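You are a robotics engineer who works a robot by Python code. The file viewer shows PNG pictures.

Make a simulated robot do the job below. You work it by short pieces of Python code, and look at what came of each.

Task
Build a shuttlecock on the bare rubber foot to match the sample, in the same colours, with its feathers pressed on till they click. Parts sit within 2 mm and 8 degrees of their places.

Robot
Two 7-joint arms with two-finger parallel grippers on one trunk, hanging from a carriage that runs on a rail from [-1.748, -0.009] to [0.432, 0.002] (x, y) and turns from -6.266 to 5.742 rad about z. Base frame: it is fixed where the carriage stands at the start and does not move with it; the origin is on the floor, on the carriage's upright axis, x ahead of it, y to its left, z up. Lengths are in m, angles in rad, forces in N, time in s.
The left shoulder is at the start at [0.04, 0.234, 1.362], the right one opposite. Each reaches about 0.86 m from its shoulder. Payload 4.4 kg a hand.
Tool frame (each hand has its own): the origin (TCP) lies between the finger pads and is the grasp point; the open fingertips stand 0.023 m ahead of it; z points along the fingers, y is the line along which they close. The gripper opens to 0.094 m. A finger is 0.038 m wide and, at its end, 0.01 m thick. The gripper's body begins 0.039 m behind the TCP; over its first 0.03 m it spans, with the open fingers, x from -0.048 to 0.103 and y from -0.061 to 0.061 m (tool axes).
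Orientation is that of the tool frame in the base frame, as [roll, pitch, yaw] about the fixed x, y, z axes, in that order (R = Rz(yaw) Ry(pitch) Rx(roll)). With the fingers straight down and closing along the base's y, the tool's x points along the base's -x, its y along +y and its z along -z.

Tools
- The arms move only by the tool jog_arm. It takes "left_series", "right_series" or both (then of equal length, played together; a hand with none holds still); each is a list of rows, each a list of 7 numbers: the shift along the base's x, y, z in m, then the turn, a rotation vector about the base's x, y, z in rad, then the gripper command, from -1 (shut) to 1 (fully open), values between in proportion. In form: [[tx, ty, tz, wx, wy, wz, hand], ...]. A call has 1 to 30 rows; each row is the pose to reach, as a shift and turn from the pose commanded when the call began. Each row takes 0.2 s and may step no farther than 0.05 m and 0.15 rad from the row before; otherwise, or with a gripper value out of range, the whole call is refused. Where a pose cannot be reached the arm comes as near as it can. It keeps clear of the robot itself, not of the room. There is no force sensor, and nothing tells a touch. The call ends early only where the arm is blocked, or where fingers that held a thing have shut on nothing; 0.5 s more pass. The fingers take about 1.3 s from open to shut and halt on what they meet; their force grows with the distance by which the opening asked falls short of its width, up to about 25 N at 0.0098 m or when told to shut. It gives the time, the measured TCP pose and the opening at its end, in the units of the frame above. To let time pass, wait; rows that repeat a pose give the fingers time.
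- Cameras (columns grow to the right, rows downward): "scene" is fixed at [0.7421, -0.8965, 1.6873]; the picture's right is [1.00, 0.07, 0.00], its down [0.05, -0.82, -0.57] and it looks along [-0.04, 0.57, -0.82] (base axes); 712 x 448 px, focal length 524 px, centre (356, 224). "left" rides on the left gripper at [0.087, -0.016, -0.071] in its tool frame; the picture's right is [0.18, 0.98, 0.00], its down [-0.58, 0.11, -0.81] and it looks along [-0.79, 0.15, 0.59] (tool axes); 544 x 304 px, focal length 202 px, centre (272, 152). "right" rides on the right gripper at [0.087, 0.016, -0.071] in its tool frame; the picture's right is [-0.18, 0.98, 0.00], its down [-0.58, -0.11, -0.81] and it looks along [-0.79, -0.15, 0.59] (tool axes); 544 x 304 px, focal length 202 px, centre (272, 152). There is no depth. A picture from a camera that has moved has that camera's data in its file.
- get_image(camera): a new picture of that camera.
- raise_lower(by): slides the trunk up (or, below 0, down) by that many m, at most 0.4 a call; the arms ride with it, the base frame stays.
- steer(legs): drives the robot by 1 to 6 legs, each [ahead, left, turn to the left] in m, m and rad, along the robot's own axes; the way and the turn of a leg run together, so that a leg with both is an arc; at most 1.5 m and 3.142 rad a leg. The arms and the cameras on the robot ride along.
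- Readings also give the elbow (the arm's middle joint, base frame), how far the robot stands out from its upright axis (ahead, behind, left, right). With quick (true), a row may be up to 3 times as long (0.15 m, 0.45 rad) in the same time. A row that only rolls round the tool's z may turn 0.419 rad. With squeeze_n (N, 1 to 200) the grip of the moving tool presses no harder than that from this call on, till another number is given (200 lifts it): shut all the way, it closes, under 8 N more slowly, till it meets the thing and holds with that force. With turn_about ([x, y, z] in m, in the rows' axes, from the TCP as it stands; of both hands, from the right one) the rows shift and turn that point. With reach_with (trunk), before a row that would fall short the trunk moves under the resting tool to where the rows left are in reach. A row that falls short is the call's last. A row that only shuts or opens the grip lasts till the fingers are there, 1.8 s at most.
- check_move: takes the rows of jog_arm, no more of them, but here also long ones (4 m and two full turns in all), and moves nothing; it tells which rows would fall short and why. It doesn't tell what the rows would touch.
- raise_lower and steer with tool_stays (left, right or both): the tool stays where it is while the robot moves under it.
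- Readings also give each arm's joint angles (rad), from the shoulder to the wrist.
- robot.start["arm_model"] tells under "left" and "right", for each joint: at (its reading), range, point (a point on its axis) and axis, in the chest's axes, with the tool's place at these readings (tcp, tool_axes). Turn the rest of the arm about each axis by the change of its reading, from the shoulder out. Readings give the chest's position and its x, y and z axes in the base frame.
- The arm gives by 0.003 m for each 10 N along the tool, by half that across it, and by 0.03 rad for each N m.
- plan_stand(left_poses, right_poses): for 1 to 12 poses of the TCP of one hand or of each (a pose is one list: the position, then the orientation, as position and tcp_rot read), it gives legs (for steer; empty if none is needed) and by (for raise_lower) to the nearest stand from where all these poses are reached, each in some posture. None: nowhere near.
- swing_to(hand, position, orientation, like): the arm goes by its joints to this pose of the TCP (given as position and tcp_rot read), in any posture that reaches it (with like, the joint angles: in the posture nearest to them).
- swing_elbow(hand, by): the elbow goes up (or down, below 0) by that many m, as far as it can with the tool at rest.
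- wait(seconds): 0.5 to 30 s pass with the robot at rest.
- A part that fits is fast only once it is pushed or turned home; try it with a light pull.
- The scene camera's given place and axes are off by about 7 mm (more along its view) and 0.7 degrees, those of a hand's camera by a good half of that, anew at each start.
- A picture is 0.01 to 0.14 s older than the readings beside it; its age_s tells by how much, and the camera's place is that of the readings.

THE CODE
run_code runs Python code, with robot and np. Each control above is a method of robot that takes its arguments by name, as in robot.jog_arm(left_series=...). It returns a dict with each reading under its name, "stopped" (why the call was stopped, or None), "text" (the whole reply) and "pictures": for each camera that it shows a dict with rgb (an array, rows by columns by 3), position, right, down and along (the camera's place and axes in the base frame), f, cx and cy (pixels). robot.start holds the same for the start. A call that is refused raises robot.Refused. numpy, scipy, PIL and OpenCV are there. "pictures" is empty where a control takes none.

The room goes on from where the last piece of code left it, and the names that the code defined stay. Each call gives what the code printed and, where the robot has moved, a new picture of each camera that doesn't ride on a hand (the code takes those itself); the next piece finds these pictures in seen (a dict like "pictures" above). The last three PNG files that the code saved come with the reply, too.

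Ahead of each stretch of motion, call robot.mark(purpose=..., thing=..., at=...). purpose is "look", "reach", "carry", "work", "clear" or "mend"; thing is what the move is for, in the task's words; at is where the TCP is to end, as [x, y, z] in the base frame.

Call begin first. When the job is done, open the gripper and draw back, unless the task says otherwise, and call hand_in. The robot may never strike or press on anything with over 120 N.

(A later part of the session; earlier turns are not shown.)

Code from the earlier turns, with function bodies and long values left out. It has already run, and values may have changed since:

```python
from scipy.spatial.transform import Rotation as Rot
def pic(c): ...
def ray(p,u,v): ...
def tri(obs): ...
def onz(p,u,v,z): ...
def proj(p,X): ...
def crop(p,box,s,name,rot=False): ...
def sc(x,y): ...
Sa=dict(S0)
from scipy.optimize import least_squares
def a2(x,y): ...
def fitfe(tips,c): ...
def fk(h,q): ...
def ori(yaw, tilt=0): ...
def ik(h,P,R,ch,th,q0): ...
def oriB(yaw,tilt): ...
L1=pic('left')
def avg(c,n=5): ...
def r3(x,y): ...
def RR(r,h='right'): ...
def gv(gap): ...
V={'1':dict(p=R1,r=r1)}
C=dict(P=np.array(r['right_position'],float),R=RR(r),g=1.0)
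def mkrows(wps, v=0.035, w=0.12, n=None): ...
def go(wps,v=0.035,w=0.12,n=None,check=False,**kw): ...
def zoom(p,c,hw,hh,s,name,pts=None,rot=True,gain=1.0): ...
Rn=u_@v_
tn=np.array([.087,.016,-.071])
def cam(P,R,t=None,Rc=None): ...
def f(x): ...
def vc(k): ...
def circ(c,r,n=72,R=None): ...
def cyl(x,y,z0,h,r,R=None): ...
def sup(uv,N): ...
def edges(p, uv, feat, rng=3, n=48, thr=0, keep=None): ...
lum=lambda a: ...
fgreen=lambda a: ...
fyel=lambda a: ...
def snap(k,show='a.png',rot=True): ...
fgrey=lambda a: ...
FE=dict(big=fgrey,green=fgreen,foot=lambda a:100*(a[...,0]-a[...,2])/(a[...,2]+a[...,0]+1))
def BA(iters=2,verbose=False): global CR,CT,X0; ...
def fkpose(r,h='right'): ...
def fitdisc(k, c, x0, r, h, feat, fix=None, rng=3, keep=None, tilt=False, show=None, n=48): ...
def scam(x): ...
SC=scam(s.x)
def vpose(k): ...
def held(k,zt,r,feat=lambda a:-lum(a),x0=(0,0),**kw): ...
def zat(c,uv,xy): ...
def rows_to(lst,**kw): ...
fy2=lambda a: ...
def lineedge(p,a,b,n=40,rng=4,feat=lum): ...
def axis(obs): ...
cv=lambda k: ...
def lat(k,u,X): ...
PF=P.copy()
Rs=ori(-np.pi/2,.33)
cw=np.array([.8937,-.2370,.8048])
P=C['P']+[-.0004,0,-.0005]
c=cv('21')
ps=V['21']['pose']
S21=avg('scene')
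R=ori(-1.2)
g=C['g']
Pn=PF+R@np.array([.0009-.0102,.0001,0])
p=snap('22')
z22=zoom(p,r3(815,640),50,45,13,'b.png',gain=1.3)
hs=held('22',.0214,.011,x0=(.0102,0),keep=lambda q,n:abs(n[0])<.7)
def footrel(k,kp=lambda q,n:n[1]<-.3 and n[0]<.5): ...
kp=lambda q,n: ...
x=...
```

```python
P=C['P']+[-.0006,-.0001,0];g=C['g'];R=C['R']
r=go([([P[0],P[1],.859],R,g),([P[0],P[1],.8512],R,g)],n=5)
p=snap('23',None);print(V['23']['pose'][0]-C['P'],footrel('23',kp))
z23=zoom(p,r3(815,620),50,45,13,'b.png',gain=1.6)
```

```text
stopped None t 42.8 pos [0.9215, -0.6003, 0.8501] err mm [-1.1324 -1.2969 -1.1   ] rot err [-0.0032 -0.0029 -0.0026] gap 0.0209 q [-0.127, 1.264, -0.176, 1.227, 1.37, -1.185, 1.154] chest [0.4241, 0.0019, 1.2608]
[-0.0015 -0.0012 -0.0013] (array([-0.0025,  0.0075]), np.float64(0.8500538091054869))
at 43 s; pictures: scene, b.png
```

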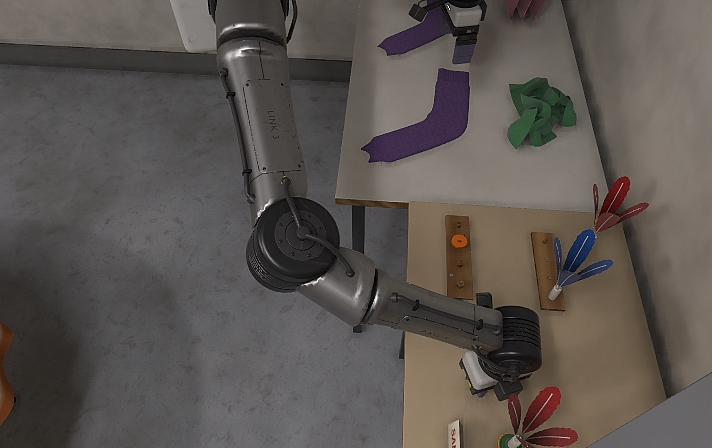

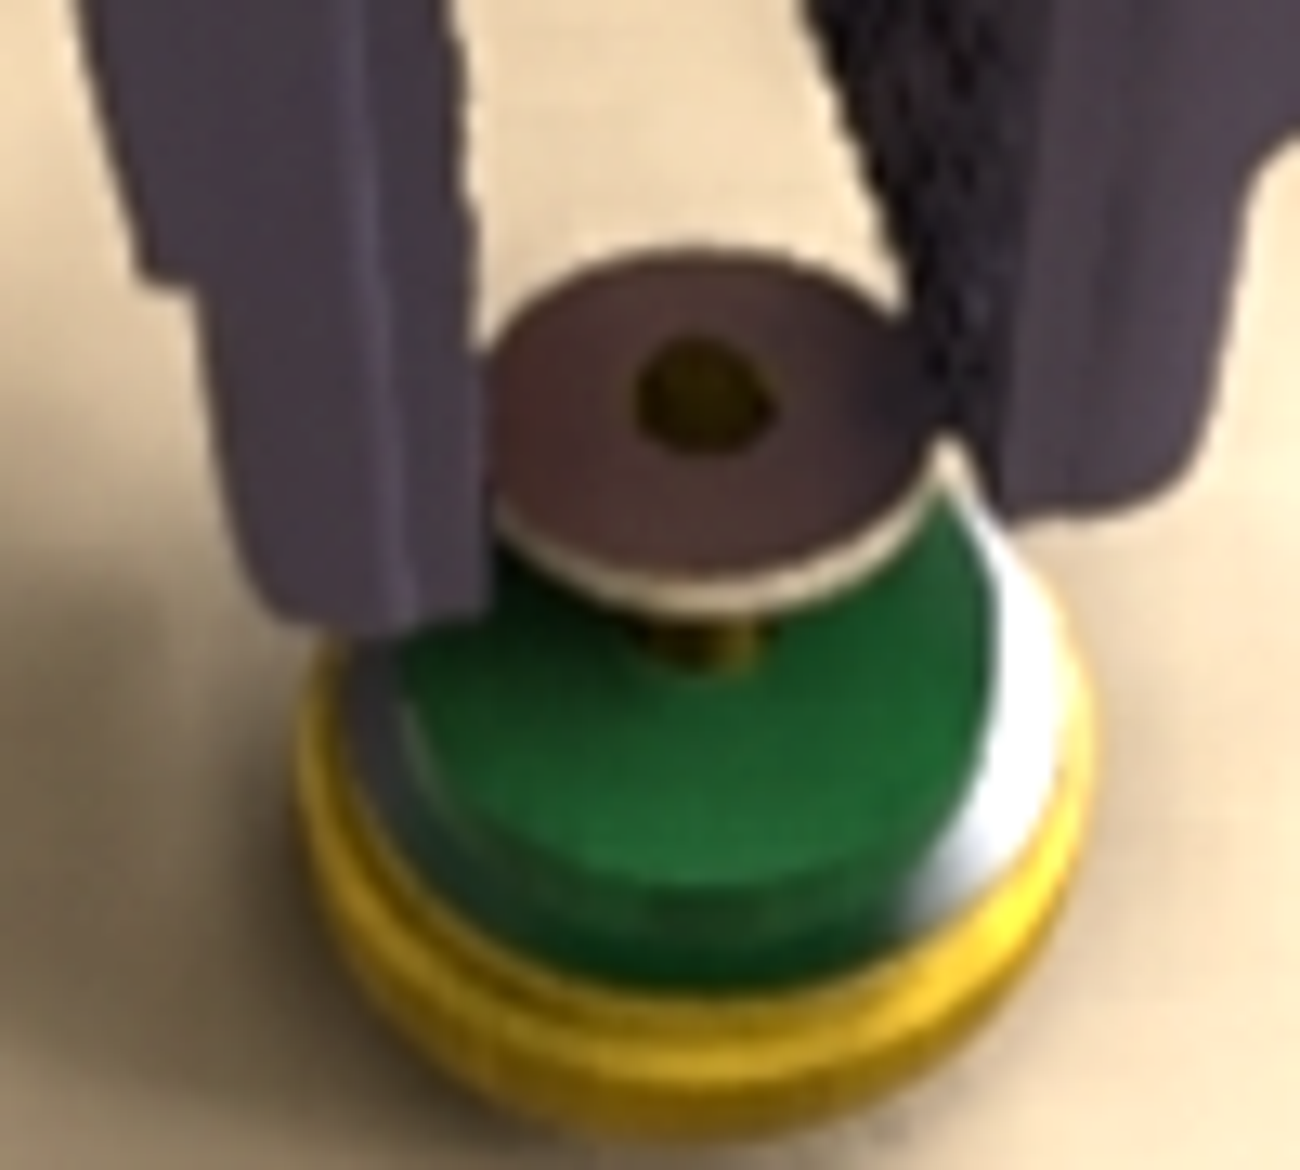

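```python
P=C['P'].copy();P[2]=.8378;P[1]+=.0003;R=C['R']
r=go([(P,R,C['g'])],n=4)
p=snap('24',None);print(V['24']['pose'][0]-C['P'])
z24=zoom(p,r3(815,570),50,45,11,'a.png',gain=1.6)
robot.mark(purpose='clear',thing='small washer',at=[P[0]-.003,P[1]+.008,.867])
g=gv(.034)
r=rows_to([(P,R,g)]+[(P+[-.1*z,.27*z,z],R,g) for z in(.005,.014,.024,.029)])
p=snap('25',None);print(V['25']['pose'][0]-C['P'],footrel('25',kp))
z25=zoom(p,r3(815,540),50,72,9,'b.png',gain=1.3)
```

```text
stopped None t 43.9 pos [0.9222, -0.6008, 0.8379] err mm [-0.4324 -2.0969  0.1   ] rot err [-0.0032 -0.0029 -0.0026] gap 0.0209 q [-0.093, 1.23, -0.197, 1.194, 1.344, -1.182, 1.138] chest [0.4242, 0.0018, 1.2608]
[-0.0009 -0.0022 -0.0008]
stopped None t 45.8 pos [0.9192, -0.5921, 0.8656] err mm [-0.5324 -1.2269 -1.2   ] rot err [-0.0032 -0.0029 -0.0026] gap 0.0338
[-0.0011 -0.0006 -0.0009] (array([ 0.0002, -0.0011]), np.float64(0.8661322816524681))
at 46 s; pictures: scene, a.png, b.png
```

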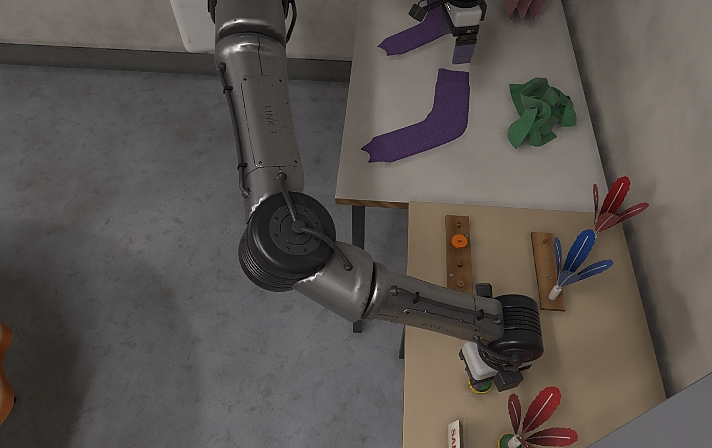

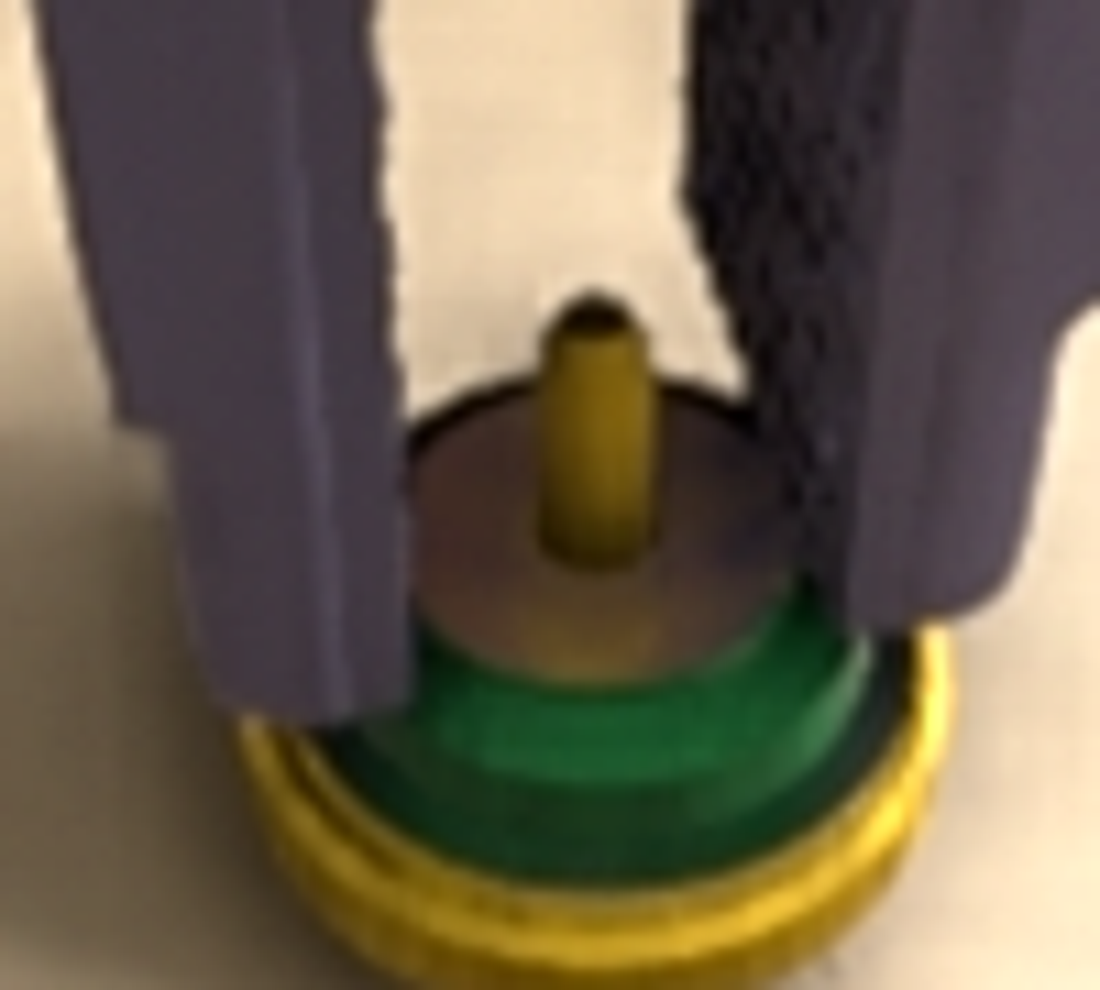

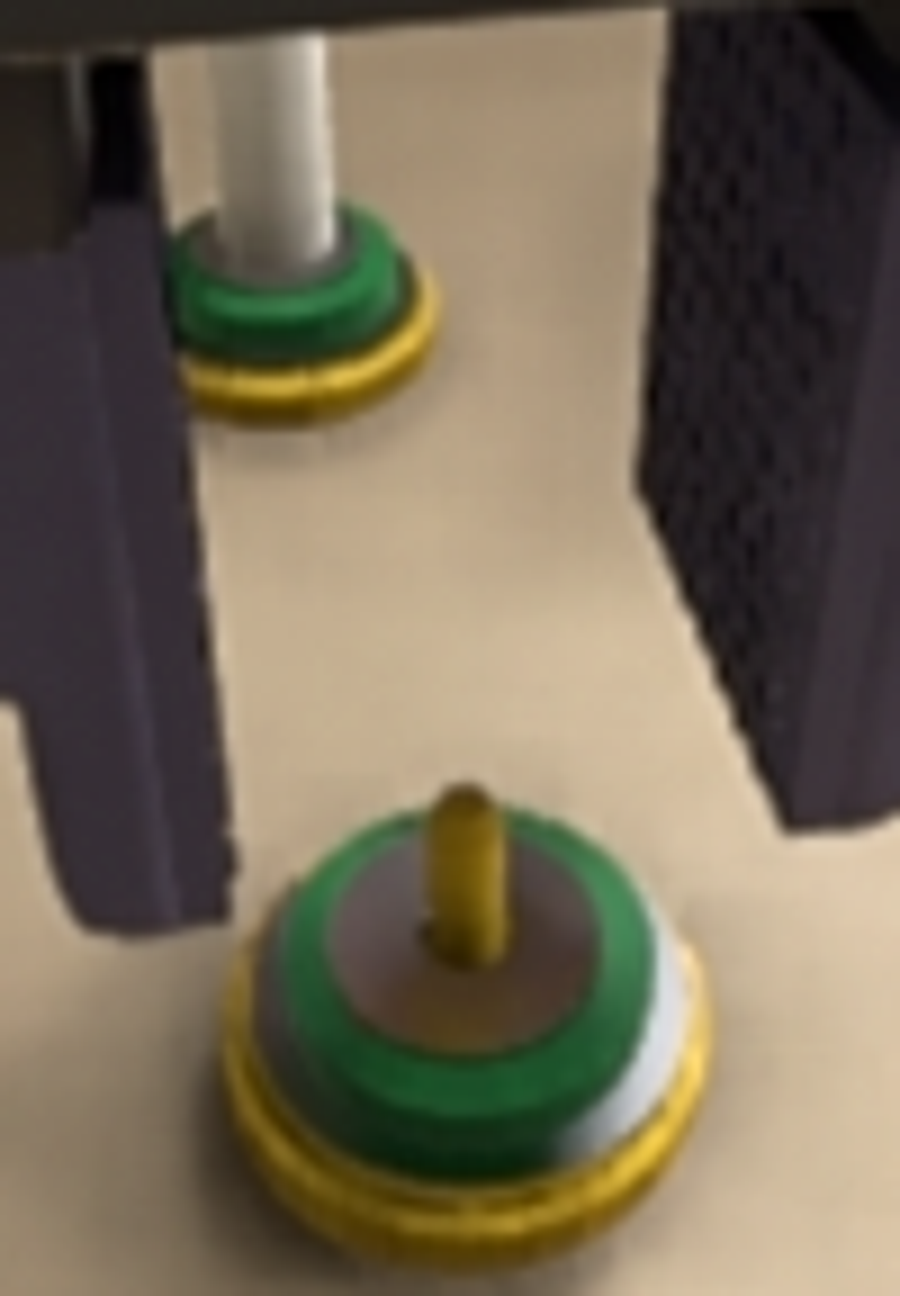

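```python
def box(x0,x1,y0,y1,z0,z1,n=8):
    t=np.linspace(0,1,n);o=[]
    for a in(0,1):
        for b in(0,1):
            o+=[np.c_[t,0*t+a,0*t+b],np.c_[0*t+a,t,0*t+b],np.c_[0*t+a,0*t+b,t]]
    return np.vstack(o)*[x1-x0,y1-y0,z1-z0]+[x0,y0,z0]
def hand(gap):
    cb=box(-.015,.015,-.015,.015,-.025,0,5)@Rn.T+tn
    return dict(f1=box(-.019,.019,gap/2,gap/2+.012,-.039,.023),f2=box(-.019,.019,-gap/2-.012,-gap/2,-.039,.023),rail=box(-.028,.028,-.052,.052,-.09,-.042),box=box(-.048,-.025,-.02,.02,-.098,-.06),ring=np.r_[circ([0,0,-.107],.042,30),circ([0,0,-.12],.042,30)],cam=cb)
def over(S,P,R,gap,name,s=7):
    pts=np.vstack(list(hand(gap).values()))@R.T+P
    zoom(S,proj(SC,P+R@[0.02,0,-.06]),75,75,s,name,proj(SC,pts),rot=False,gain=1.8)
S25=avg('scene')
over(Sa,np.array(robot.start['right_position']),RR(robot.start),.094,'a.png')
over(S25,*V['25']['pose'],.034,'b.png',9)
over(S21,*V['21']['pose'],.021,'c.png',9)
print('cloth',tri([(SC,516,149),(L1,*r3(1012,745))]),tri([(SC,538,147),(L1,*r3(1083,748))]),tri([(SC,509,84),(L1,*r3(773,623)),(vc('1'),*r3(292,533))]),tri([(vc('2'),*r3(288,357)),(vc('1'),*r3(345,454))]))
print('white',tri([(vc('2'),*r3(47,527)),(vc('1'),*r3(150,623)),(SC,469,72)]))
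```

```text
cloth (array([1.0542, 0.0171, 0.7354]), [np.float64(0.00020670335075807515), np.float64(0.0002067033507581323)]) (array([ 1.0737, -0.021 ,  0.7706]), [np.float64(0.020471801381158932), np.float64(0.02047180138115879)]) (array([1.0463, 0.2066, 0.7761]), [np.float64(0.0013019419478466445), np.float64(0.0025474198998572516), np.float64(0.0018949826760014407)]) (array([1.0996, 0.1718, 0.8246]), [np.float64(0.0005275050019326052), np.float64(0.0005275050019326905)])
white (array([0.9448, 0.2461, 0.7735]), [np.float64(0.0002518065430295688), np.float64(0.0032687261871877597), np.float64(0.0031821382747149714)])
at 46 s; pictures: a.png, b.png, c.png
```

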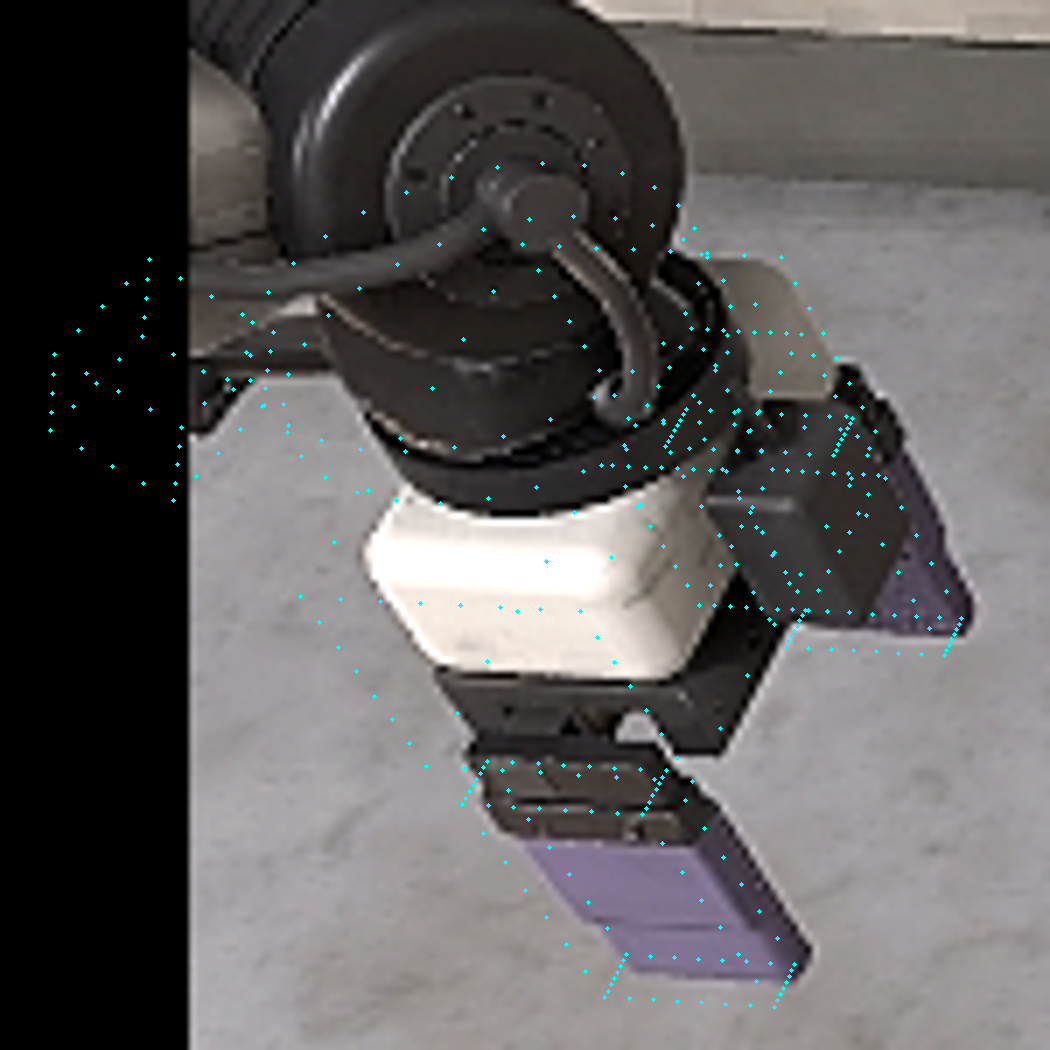

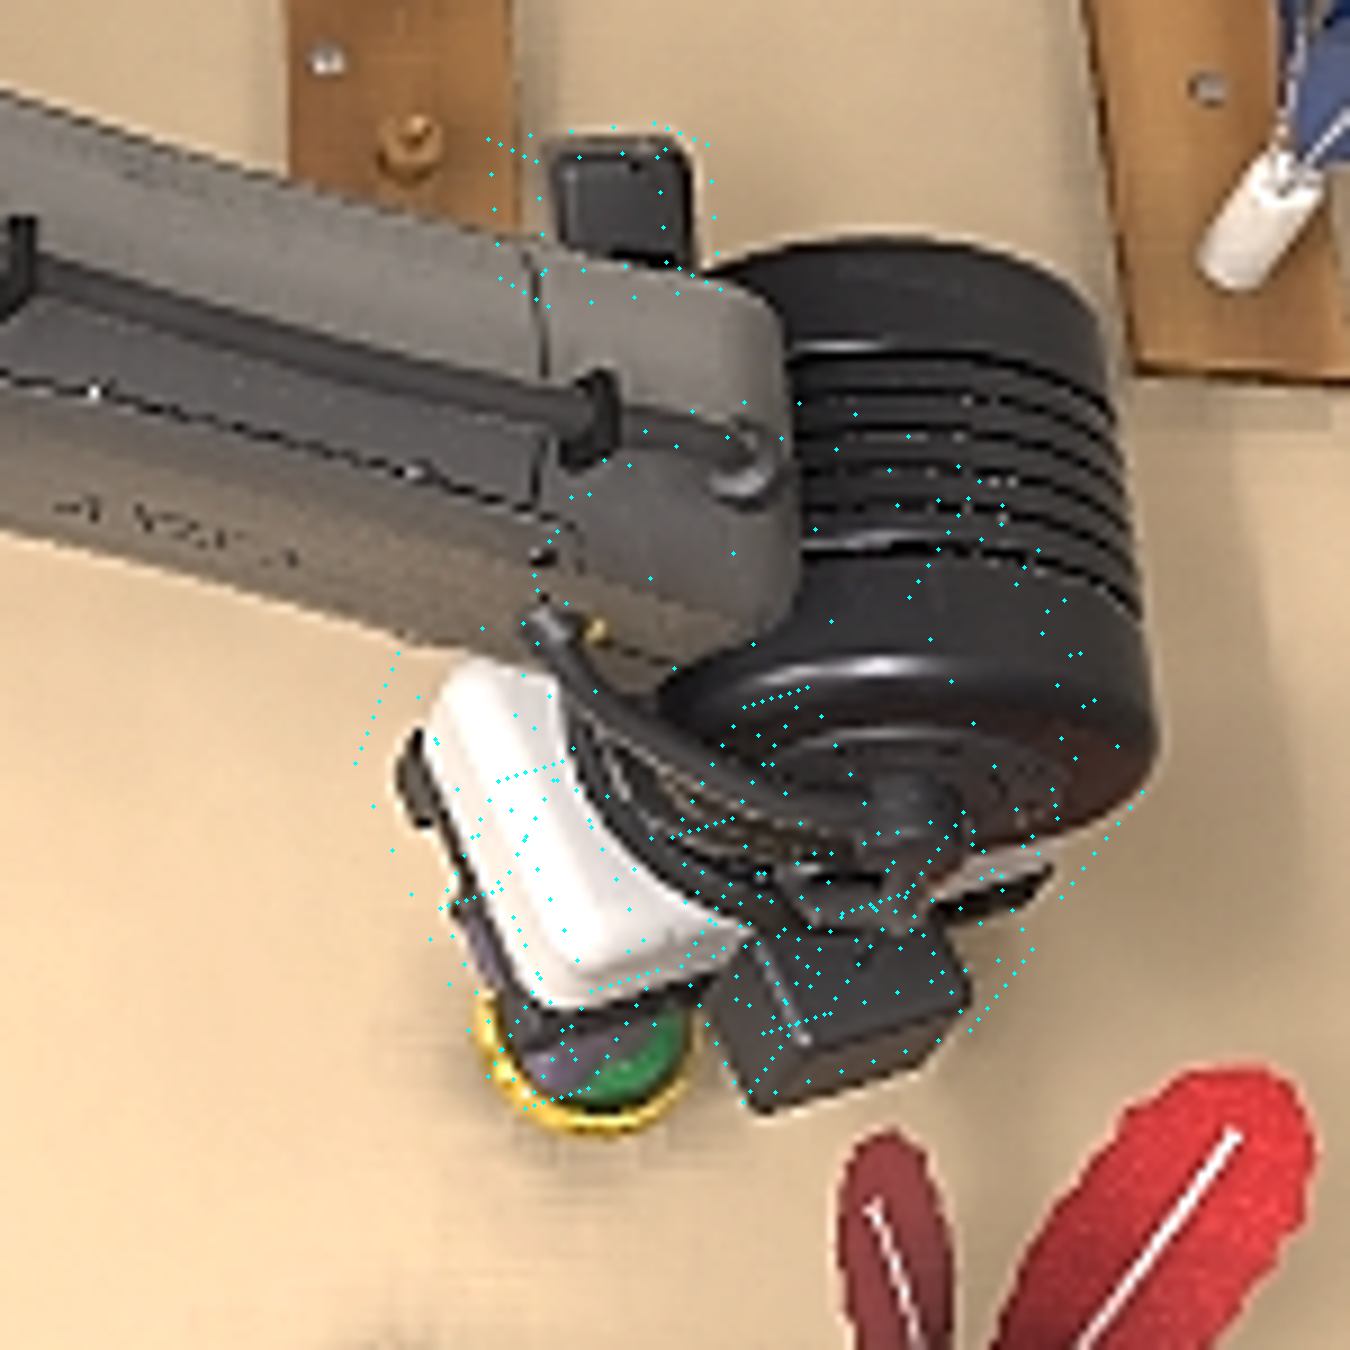

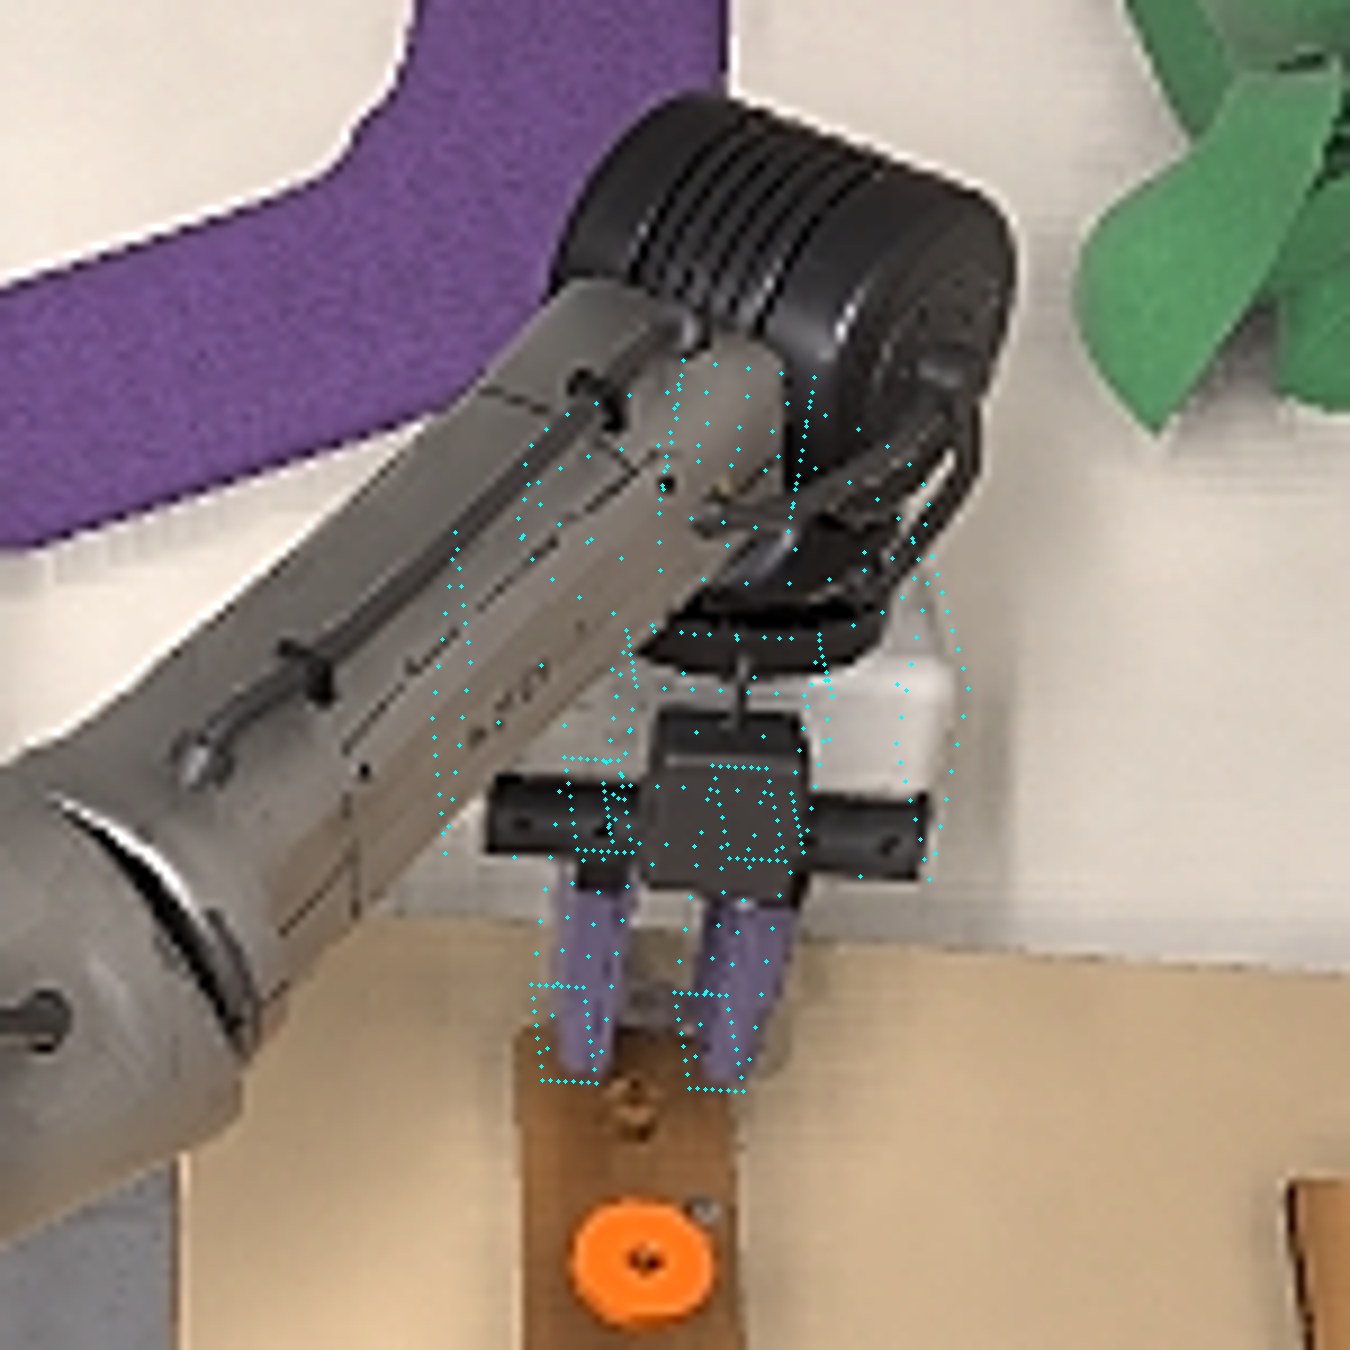

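```python
HD=-1.0;TI=np.pi/2-np.radians(12);hv=np.array([np.cos(HD),np.sin(HD),0]);la=np.array([-np.sin(HD),np.cos(HD),0])
RB=oriB(HD,TI);RED=np.array([1.148,-.294,0])
def feadist(pts,c,z0):
    h=np.linspace(0,.175,30);rad=np.interp(h,[0,.036,.07,.12,.175],[.008,.008,.016,.032,.05])
    rr=np.linalg.norm(pts[:,:2]-np.array(c)[:2],axis=1)
    return np.sqrt(np.maximum(rr[:,None]-rad,0)**2+(pts[:,2,None]-z0-h)**2).min()
def clear(P,R,gap):
    pts=np.vstack(list(hand(gap).values())+[circ([0,0,-.162],.05,20),circ([0,0,-.19],.04,20)])@R.T+P
    return np.array([feadist(pts,(1.063,-.425),.806),feadist(pts,(.962,-.69),.812),feadist(pts,RED,.8),pts[:,2].min()-.8])
Ppre=RED-.062*hv+[0,0,.858]
wp=np.array([C['P'],[.905,-.545,.895],[.895,-.43,.925],[.93,-.29,.925],[1.02,-.215,.895],Ppre])
n=30;t=np.arange(1,n+1)/n
vel=np.minimum(1,np.minimum((np.arange(n)+1)/3,(n-np.arange(n))/3));sp=np.cumsum(vel)/vel.sum()
from scipy.interpolate import CubicSpline
cs=CubicSpline([0,.14,.36,.6,.81,1],wp,bc_type='natural')
lst=[];q=np.array(C['r']['right_joint angles']);Rp=C['R']
for s_ in sp:
    yaw=-1.2+(HD+np.pi+1.2)*np.interp(s_,[0,.4,1],[0,.44,1]);tl=TI*np.interp(s_,[0,.15,.4,1],[0,0.03,.2,1])
    R=Rot.from_rotvec(-la*tl).as_matrix()@ori(yaw);P=cs(s_)
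    lst.append((P,R,gv(.042)))
    q,e,el=ik('right',P,R,np.array(C['r']['chest position']),.249,q)
    print(P.round(3),round(np.linalg.norm(Rot.from_matrix(R@Rp.T).as_rotvec()),3),clear(P,R,.042).round(3),q.round(2),round(e,3),el.round(2));Rp=R
print(np.abs(lst[-1][1]-RB).max())
def rowsof(lst):
    out=[];pv=np.zeros(3)
    for P,R,g in lst:
        w=Rot.from_matrix(R@C['R'].T).as_rotvec();nw=np.linalg.norm(w)
        if nw>1e-6:
            w2=w-2*np.pi*w/nw
            if np.linalg.norm(w2-pv)<np.linalg.norm(w-pv):w=w2
        pv=w;out.append(np.r_[np.array(P)-C['P'],w,g].tolist())
    return out
print(robot.check_move(right_series=rowsof(lst))['text'])
Pg=RED-.010*hv+[0,0,.839];print(clear(Pg,RB,.03))
print(robot.check_move(right_series=rowsof(lst[1::2]+[(Pg,RB,0),([1.04,-.26,.89],RB,0),([.94,-.36,.89],RB,0),([.915,-.583,.89],oriB(-1.15,TI),0),([.915,-.583,.85],oriB(-1.15,TI),0)]))['text'])
```

```text
[ 0.918 -0.587  0.869] 0.044 [0.111 0.019 0.251 0.046] [-0.22  1.33 -0.13  1.33  1.41 -1.17  1.18] 0.0 [ 0.62 -0.56  1.16]
[ 0.916 -0.58   0.874] 0.088 [0.108 0.025 0.258 0.051] [-0.28  1.36 -0.11  1.38  1.42 -1.15  1.14] 0.0 [ 0.62 -0.57  1.17]
[ 0.912 -0.569  0.882] 0.132 [0.106 0.032 0.256 0.058] [-0.37  1.4  -0.07  1.44  1.44 -1.11  1.07] 0.0 [ 0.62 -0.57  1.19]
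[ 0.908 -0.557  0.889] 0.132 [0.101 0.044 0.253 0.065] [-0.48  1.45  0.    1.51  1.45 -1.07  1.  ] 0.0 [ 0.62 -0.57  1.21]
[ 0.905 -0.544  0.896] 0.132 [0.091 0.059 0.244 0.071] [-0.6   1.44  0.14  1.58  1.4  -1.1   0.93] 0.001 [ 0.61 -0.58  1.21]
[ 0.902 -0.528  0.902] 0.134 [0.083 0.076 0.232 0.077] [-0.66  1.42  0.23  1.65  1.33 -1.13  0.87] 0.0 [ 0.61 -0.58  1.2 ]
[ 0.899 -0.511  0.908] 0.135 [0.079 0.09  0.221 0.081] [-0.7   1.41  0.27  1.73  1.26 -1.15  0.83] 0.0 [ 0.6  -0.58  1.2 ]
[ 0.897 -0.493  0.913] 0.135 [0.081 0.107 0.211 0.085] [-0.72  1.42  0.28  1.8   1.2  -1.16  0.79] 0.0 [ 0.6  -0.58  1.21]
[ 0.895 -0.473  0.918] 0.135 [0.076 0.127 0.205 0.089] [-0.73  1.46  0.26  1.87  1.16 -1.16  0.77] 0.0 [ 0.61 -0.58  1.22]
[ 0.895 -0.453  0.922] 0.135 [0.076 0.149 0.198 0.091] [-0.75  1.54  0.23  1.93  1.12 -1.12  0.76] 0.0 [ 0.63 -0.57  1.24]
[ 0.895 -0.432  0.925] 0.135 [0.077 0.173 0.188 0.094] [-0.81  1.64  0.22  1.98  1.1  -1.07  0.78] 0.0 [ 0.66 -0.57  1.26]
[ 0.896 -0.41   0.927] 0.135 [0.078 0.198 0.18  0.095] [-0.89  1.75  0.24  2.03  1.06 -1.03  0.8 ] 0.0 [ 0.69 -0.55  1.28]
[ 0.898 -0.389  0.929] 0.129 [0.08  0.218 0.174 0.096] [-0.97  1.85  0.27  2.07  1.   -1.03  0.85] 0.0 [ 0.72 -0.53  1.3 ]
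[ 0.902 -0.367  0.93 ] 0.129 [0.08  0.239 0.164 0.095] [-1.04  1.96  0.3   2.1   0.94 -1.06  0.9 ] 0.0 [ 0.75 -0.51  1.31]
[ 0.907 -0.346  0.93 ] 0.129 [0.087 0.261 0.157 0.095] [-1.11  2.06  0.33  2.12  0.9  -1.1   0.93] 0.0 [ 0.78 -0.49  1.32]
[ 0.913 -0.326  0.929] 0.129 [0.099 0.28  0.148 0.092] [-1.14  2.21  0.31  2.12  0.89 -1.11  0.96] 0.0 [ 0.81 -0.45  1.33]
[ 0.922 -0.306  0.927] 0.129 [0.107 0.299 0.136 0.088] [-1.14  2.44  0.21  2.1   0.92 -1.03  1.05] 0.001 [ 0.85 -0.38  1.35]
[ 0.932 -0.286  0.924] 0.129 [0.111 0.319 0.128 0.083] [-1.14  2.56  0.19  2.08  0.95 -1.03  1.  ] 0.105 [ 0.86 -0.34  1.36]
[ 0.945 -0.268  0.921] 0.129 [0.115 0.339 0.122 0.078] [-1.14  2.56  0.24  2.07  0.98 -1.09  0.86] 0.287 [ 0.86 -0.34  1.36]
[ 0.959 -0.251  0.916] 0.129 [0.121 0.354 0.114 0.073] [-1.14  2.56  0.28  2.06  0.99 -1.15  0.72] 0.478 [ 0.86 -0.34  1.37]
[ 0.974 -0.237  0.911] 0.129 [0.129 0.366 0.107 0.068] [-1.14  2.56  0.31  2.04  0.99 -1.19  0.58] 0.673 [ 0.86 -0.33  1.37]
[ 0.991 -0.226  0.906] 0.129 [0.138 0.378 0.096 0.062] [-1.14  2.56  0.33  2.01  0.98 -1.23  0.45] 0.866 [ 0.86 -0.33  1.37]
[ 1.008 -0.218  0.899] 0.129 [0.147 0.39  0.084 0.057] [-1.14  2.56  0.34  1.99  0.97 -1.26  0.31] 1.052 [ 0.86 -0.33  1.37]
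[ 1.026 -0.214  0.893] 0.129 [0.154 0.398 0.073 0.052] [-1.14  2.56  0.34  1.96  0.95 -1.28  0.18] 1.226 [ 0.86 -0.33  1.37]
[ 1.043 -0.215  0.886] 0.129 [0.152 0.404 0.062 0.048] [-1.14  2.56  0.34  1.94  0.92 -1.29  0.06] 1.386 [ 0.86 -0.33  1.37]
[ 1.061 -0.218  0.879] 0.129 [0.144 0.404 0.051 0.044] [-1.14  2.56  0.32  1.91  0.89 -1.3  -0.07] 1.538 [ 0.86 -0.33  1.37]
[ 1.079 -0.225  0.872] 0.129 [0.137 0.402 0.042 0.04 ] [-1.14  2.56  0.31  1.89  0.86 -1.31 -0.19] 1.684 [ 0.86 -0.33  1.37]
[ 1.097 -0.233  0.865] 0.129 [0.131 0.399 0.031 0.033] [-1.14  2.56  0.29  1.86  0.83 -1.32 -0.31] 1.83 [ 0.86 -0.33  1.37]
[ 1.109 -0.239  0.86 ] 0.086 [0.128 0.398 0.026 0.027] [-1.14  2.56  0.28  1.84  0.8  -1.32 -0.39] 1.928 [ 0.86 -0.34  1.37]
[ 1.115 -0.242  0.858] 0.043 [0.127 0.398 0.024 0.024] [-1.14  2.56  0.27  1.83  0.79 -1.32 -0.43] 1.978 [ 0.86 -0.34  1.37]
2.220446049250313e-16
every row is in reach
[0.1108 0.38   0.0035 0.0045]
every row is in reach
at 46 s; pictures: scene
```

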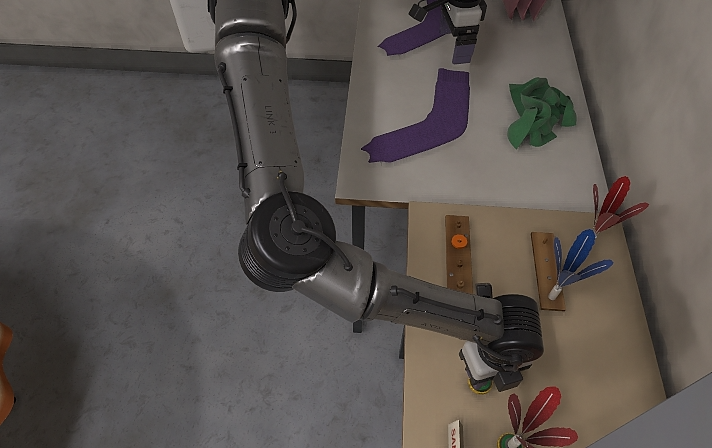

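```python
def rows_to(lst,**kw):
    r=robot.jog_arm(right_series=rowsof(lst),**kw)
    C['P']=np.array(lst[-1][0],float);C['R']=lst[-1][1];C['g']=lst[-1][2];C['r']=r
    print('stopped',r['stopped'],'t',r['time_s'],'pos',r['right_position'],'err mm',(np.array(r['right_position'])-C['P'])*1000,'rot err',Rot.from_matrix(RR(r)@C['R'].T).as_rotvec(),'gap',r['right_finger_gap'],'q',r['right_joint angles'],r['right_elbow'],r['chest position'])
    if r['stopped']: print(r['text'])
    return r
robot.mark(purpose='reach',thing='red feathers',at=Pg.tolist())
r=rows_to(lst)
p=snap('26',rot=False);print(V['26']['pose'][0]-C['P'])
```

```text
stopped None t 52.8 pos [1.1139, -0.2432, 0.8586] err mm [-0.6013 -1.3712  0.6   ] rot err [-0.0044 -0.0037 -0.0045] gap 0.0416 q [0.902, 0.522, -1.47, 1.054, -0.096, -1.723, -1.033] [0.8213, -0.3028, 1.0521] [0.4241, 0.0018, 1.2603]
[-0.001  -0.0014 -0.0001]
at 53 s; pictures: scene, a.png
```

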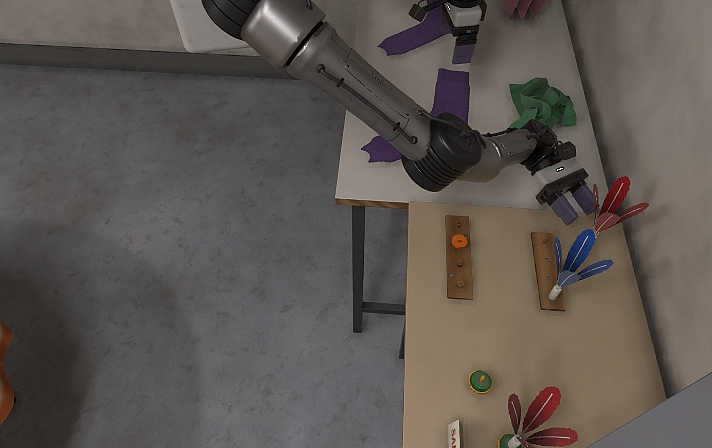

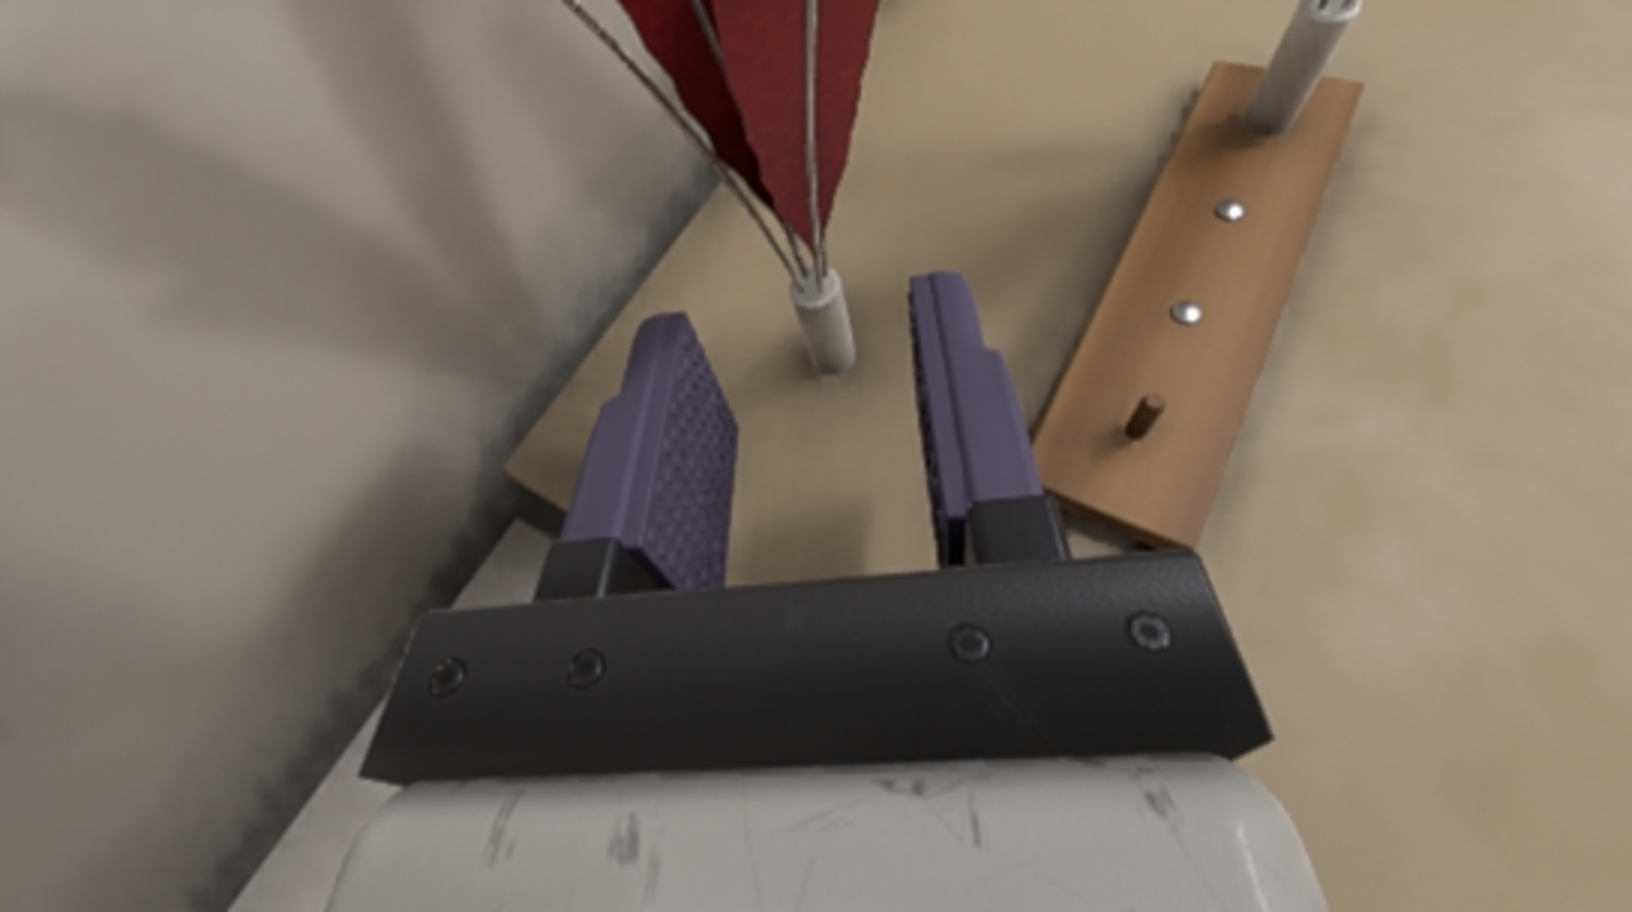

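```python
c=cv('26')
z26=zoom(V['26']['p'],(272,95),35,40,14,'a.png',proj(c,np.r_[circ([1.148,-.294,.8],.007,24),circ([1.148,-.294,.836],.007,24)]),rot=False,gain=1.5)
def n3(x,y):return (x/3-.5,y/3-.5)
print(onz(c,*n3(836,375),.8),onz(c,*n3(815,287),.836))
print('peg',tri([(c,*n3(1154,401)),(cv('19'),*r3(173,541)),(vc('4'),*r3(335,327))]))
print('tube top',tri([(c,*n3(815,287)),(vc('2'),*r3(855,336)),(vc('1'),*r3(850,432))]))
crop(avg('scene'),(510,130,660,270),8,'b.png')
```

```text
[ 1.1432 -0.2868  0.8   ] [ 1.1455 -0.2909  0.836 ]
peg (array([ 1.059 , -0.302 ,  0.8214]), [np.float64(0.0012999700334673729), np.float64(0.0011957555035716461), np.float64(0.00047175797503035035)])
tube top (array([ 1.1469, -0.2926,  0.8359]), [np.float64(0.0016149236495671215), np.float64(0.0008948446852506279), np.float64(0.001412636724394637)])
at 53 s; pictures: a.png, b.png
```

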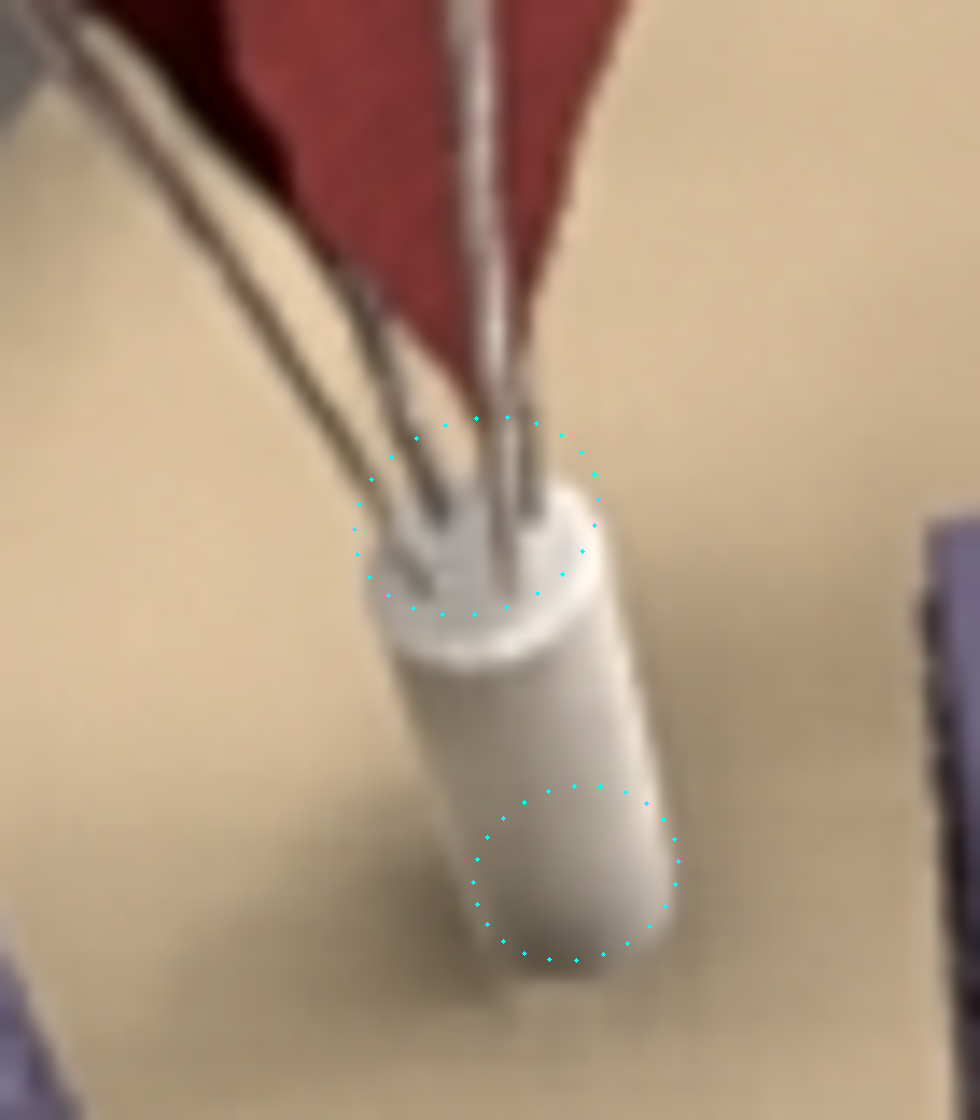

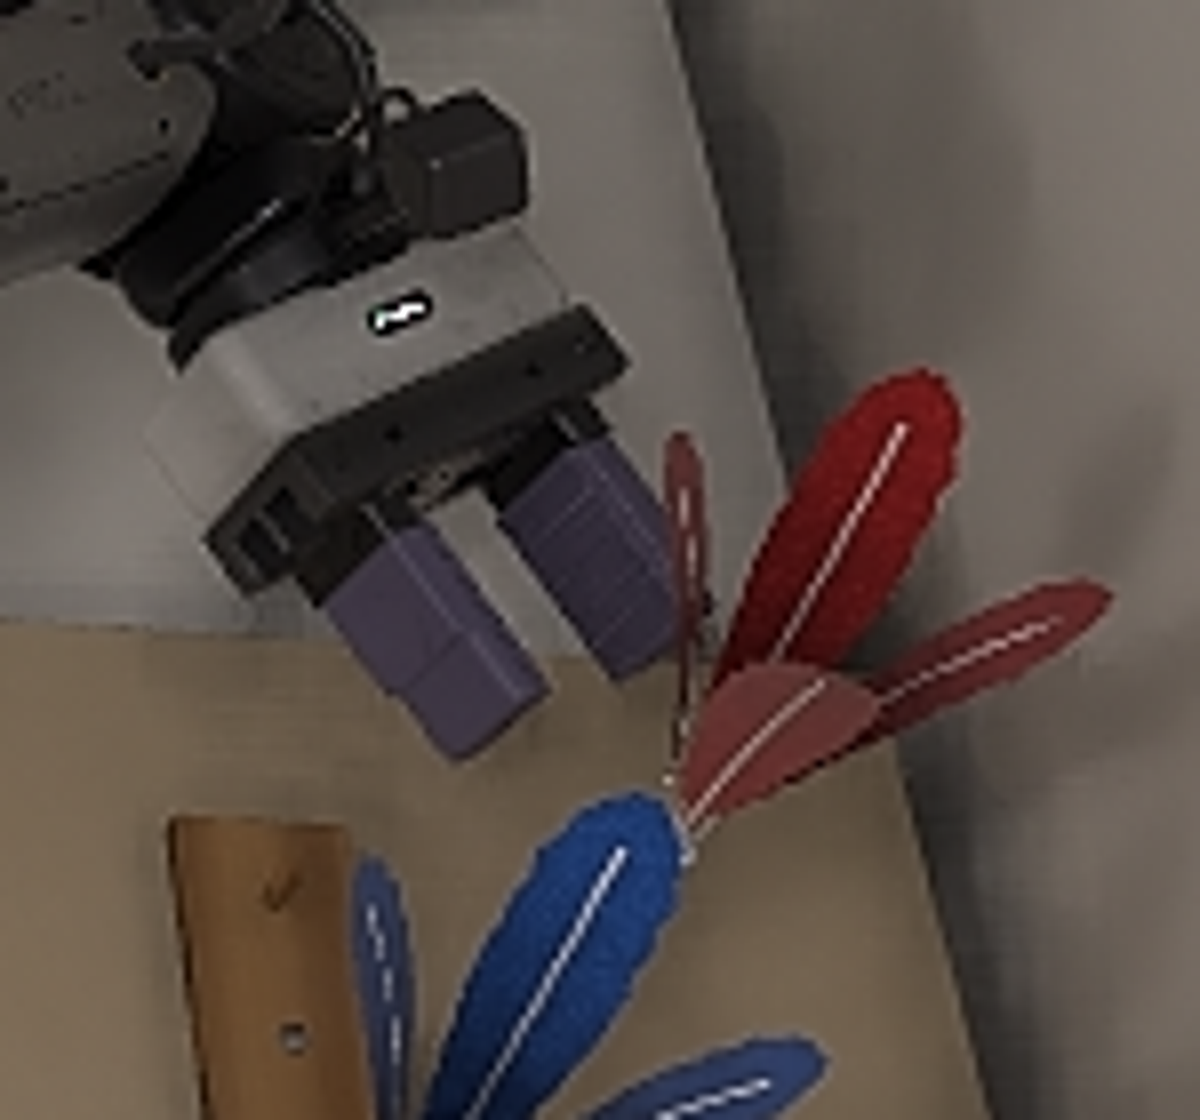

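```python
def toolpt(S,P,R,xy,s,off=(0,0),X=-.048):
    cc=proj(SC,P+R@[0.02,0,-.06]);x0=int(round(cc[0]))-75;y0=int(round(cc[1]))-75
    o,d=ray(SC,x0+(xy[0]+off[0])/s-.5,y0+(xy[1]+off[1])/s-.5);o=R.T@(o-P);d=R.T@d
    return o+d*(X-o[0])/d[0]
P_,R_=np.array(robot.start['right_position']),RR(robot.start)
for xy in[(795,503),(862,625),(910,540)]:print(toolpt(Sa,P_,R_,xy,7,(-15,15)))
for xy in[(667,757),(803,765),(655,885),(790,897)]:print(toolpt(S21,*V['21']['pose'],xy,9,(-12,5)))
for xy in[(805,1042),(765,1112),(930,1065),(970,995)]:print(toolpt(S25,*V['25']['pose'],xy,9,(0,0)))
def fittube(c,pts,x0):
    def f(x):
        o=[]
        for kind,u,nn in pts:
            nn=np.array(nn,float);nn/=np.linalg.norm(nn)
            M=dict(b=circ([x[0],x[1],.8],x[3]),t=circ([x[0],x[1],x[2]],x[3]))[kind]
            o.append(np.array(u)@nn-(proj(c,M)@nn).max())
        return o
    s=least_squares(f,x0,x_scale=.001);return s.x,s.fun
tb=fittube(cv('26'),[('b',z26(575,980),(0,1)),('b',z26(680,880),(1,-.2)),('b',z26(470,920),(-1,.25)),('t',z26(366,590),(-1,.1)),('t',z26(607,540),(1,-.1)),('t',z26(470,668),(0,1))],[1.147,-.2925,.834,.007]);print(tb)
```

```text
[-0.048  -0.0133 -0.0791]
[-0.048  -0.0143 -0.0457]
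[-0.048   0.0123 -0.0444]
[-0.048  -0.0136 -0.08  ]
[-0.048   0.0145 -0.0798]
[-0.048  -0.0119 -0.0482]
[-0.048   0.0167 -0.047 ]
[-0.048  -0.0153 -0.0851]
[-0.048  -0.0134 -0.0487]
[-0.048   0.0169 -0.0452]
[-0.048   0.0139 -0.0821]
(array([ 1.1473, -0.2928,  0.8332,  0.0071]), array([ 0.0294, -0.0488,  0.3002, -0.2355,  0.0526, -0.0649]))
at 53 s; pictures: none, as the robot has not moved
```

```python
RED=np.array([1.1473,-.2928,0])
Pg=RED-.012*hv+[0,0,.840]-np.array([-.001,-.0014,-.0003])
robot.mark(purpose='reach',thing='red feathers',at=Pg.tolist())
r=go([(Pg-.02*hv+[0,0,.003],RB,gv(.034)),(Pg,RB,gv(.03))],v=.014)
p=snap('27',rot=False);print(V['27']['pose'][0]-C['P'])
c=cv('27')
z27=zoom(p,(275,135),40,45,13,'b.png',proj(c,np.r_[circ(RED+[0,0,.8],.0071,24),circ(RED+[0,0,.8332],.0071,24)]),rot=False,gain=1.5)
crop(avg('scene'),(510,130,660,270),8,'c.png')
```

```text
stopped None t 54.5 pos [1.1408, -0.2821, 0.841] err mm [-1.0164 -0.7977  0.7   ] rot err [ 0.0018 -0.0041 -0.0059] gap 0.0298 q [0.901, 0.496, -1.459, 0.85, -0.098, -1.543, -1.018] chest [0.4241, 0.0018, 1.2603]
[-0.001  -0.0018 -0.0002]
at 54 s; pictures: scene, a.png, b.png, c.png
```

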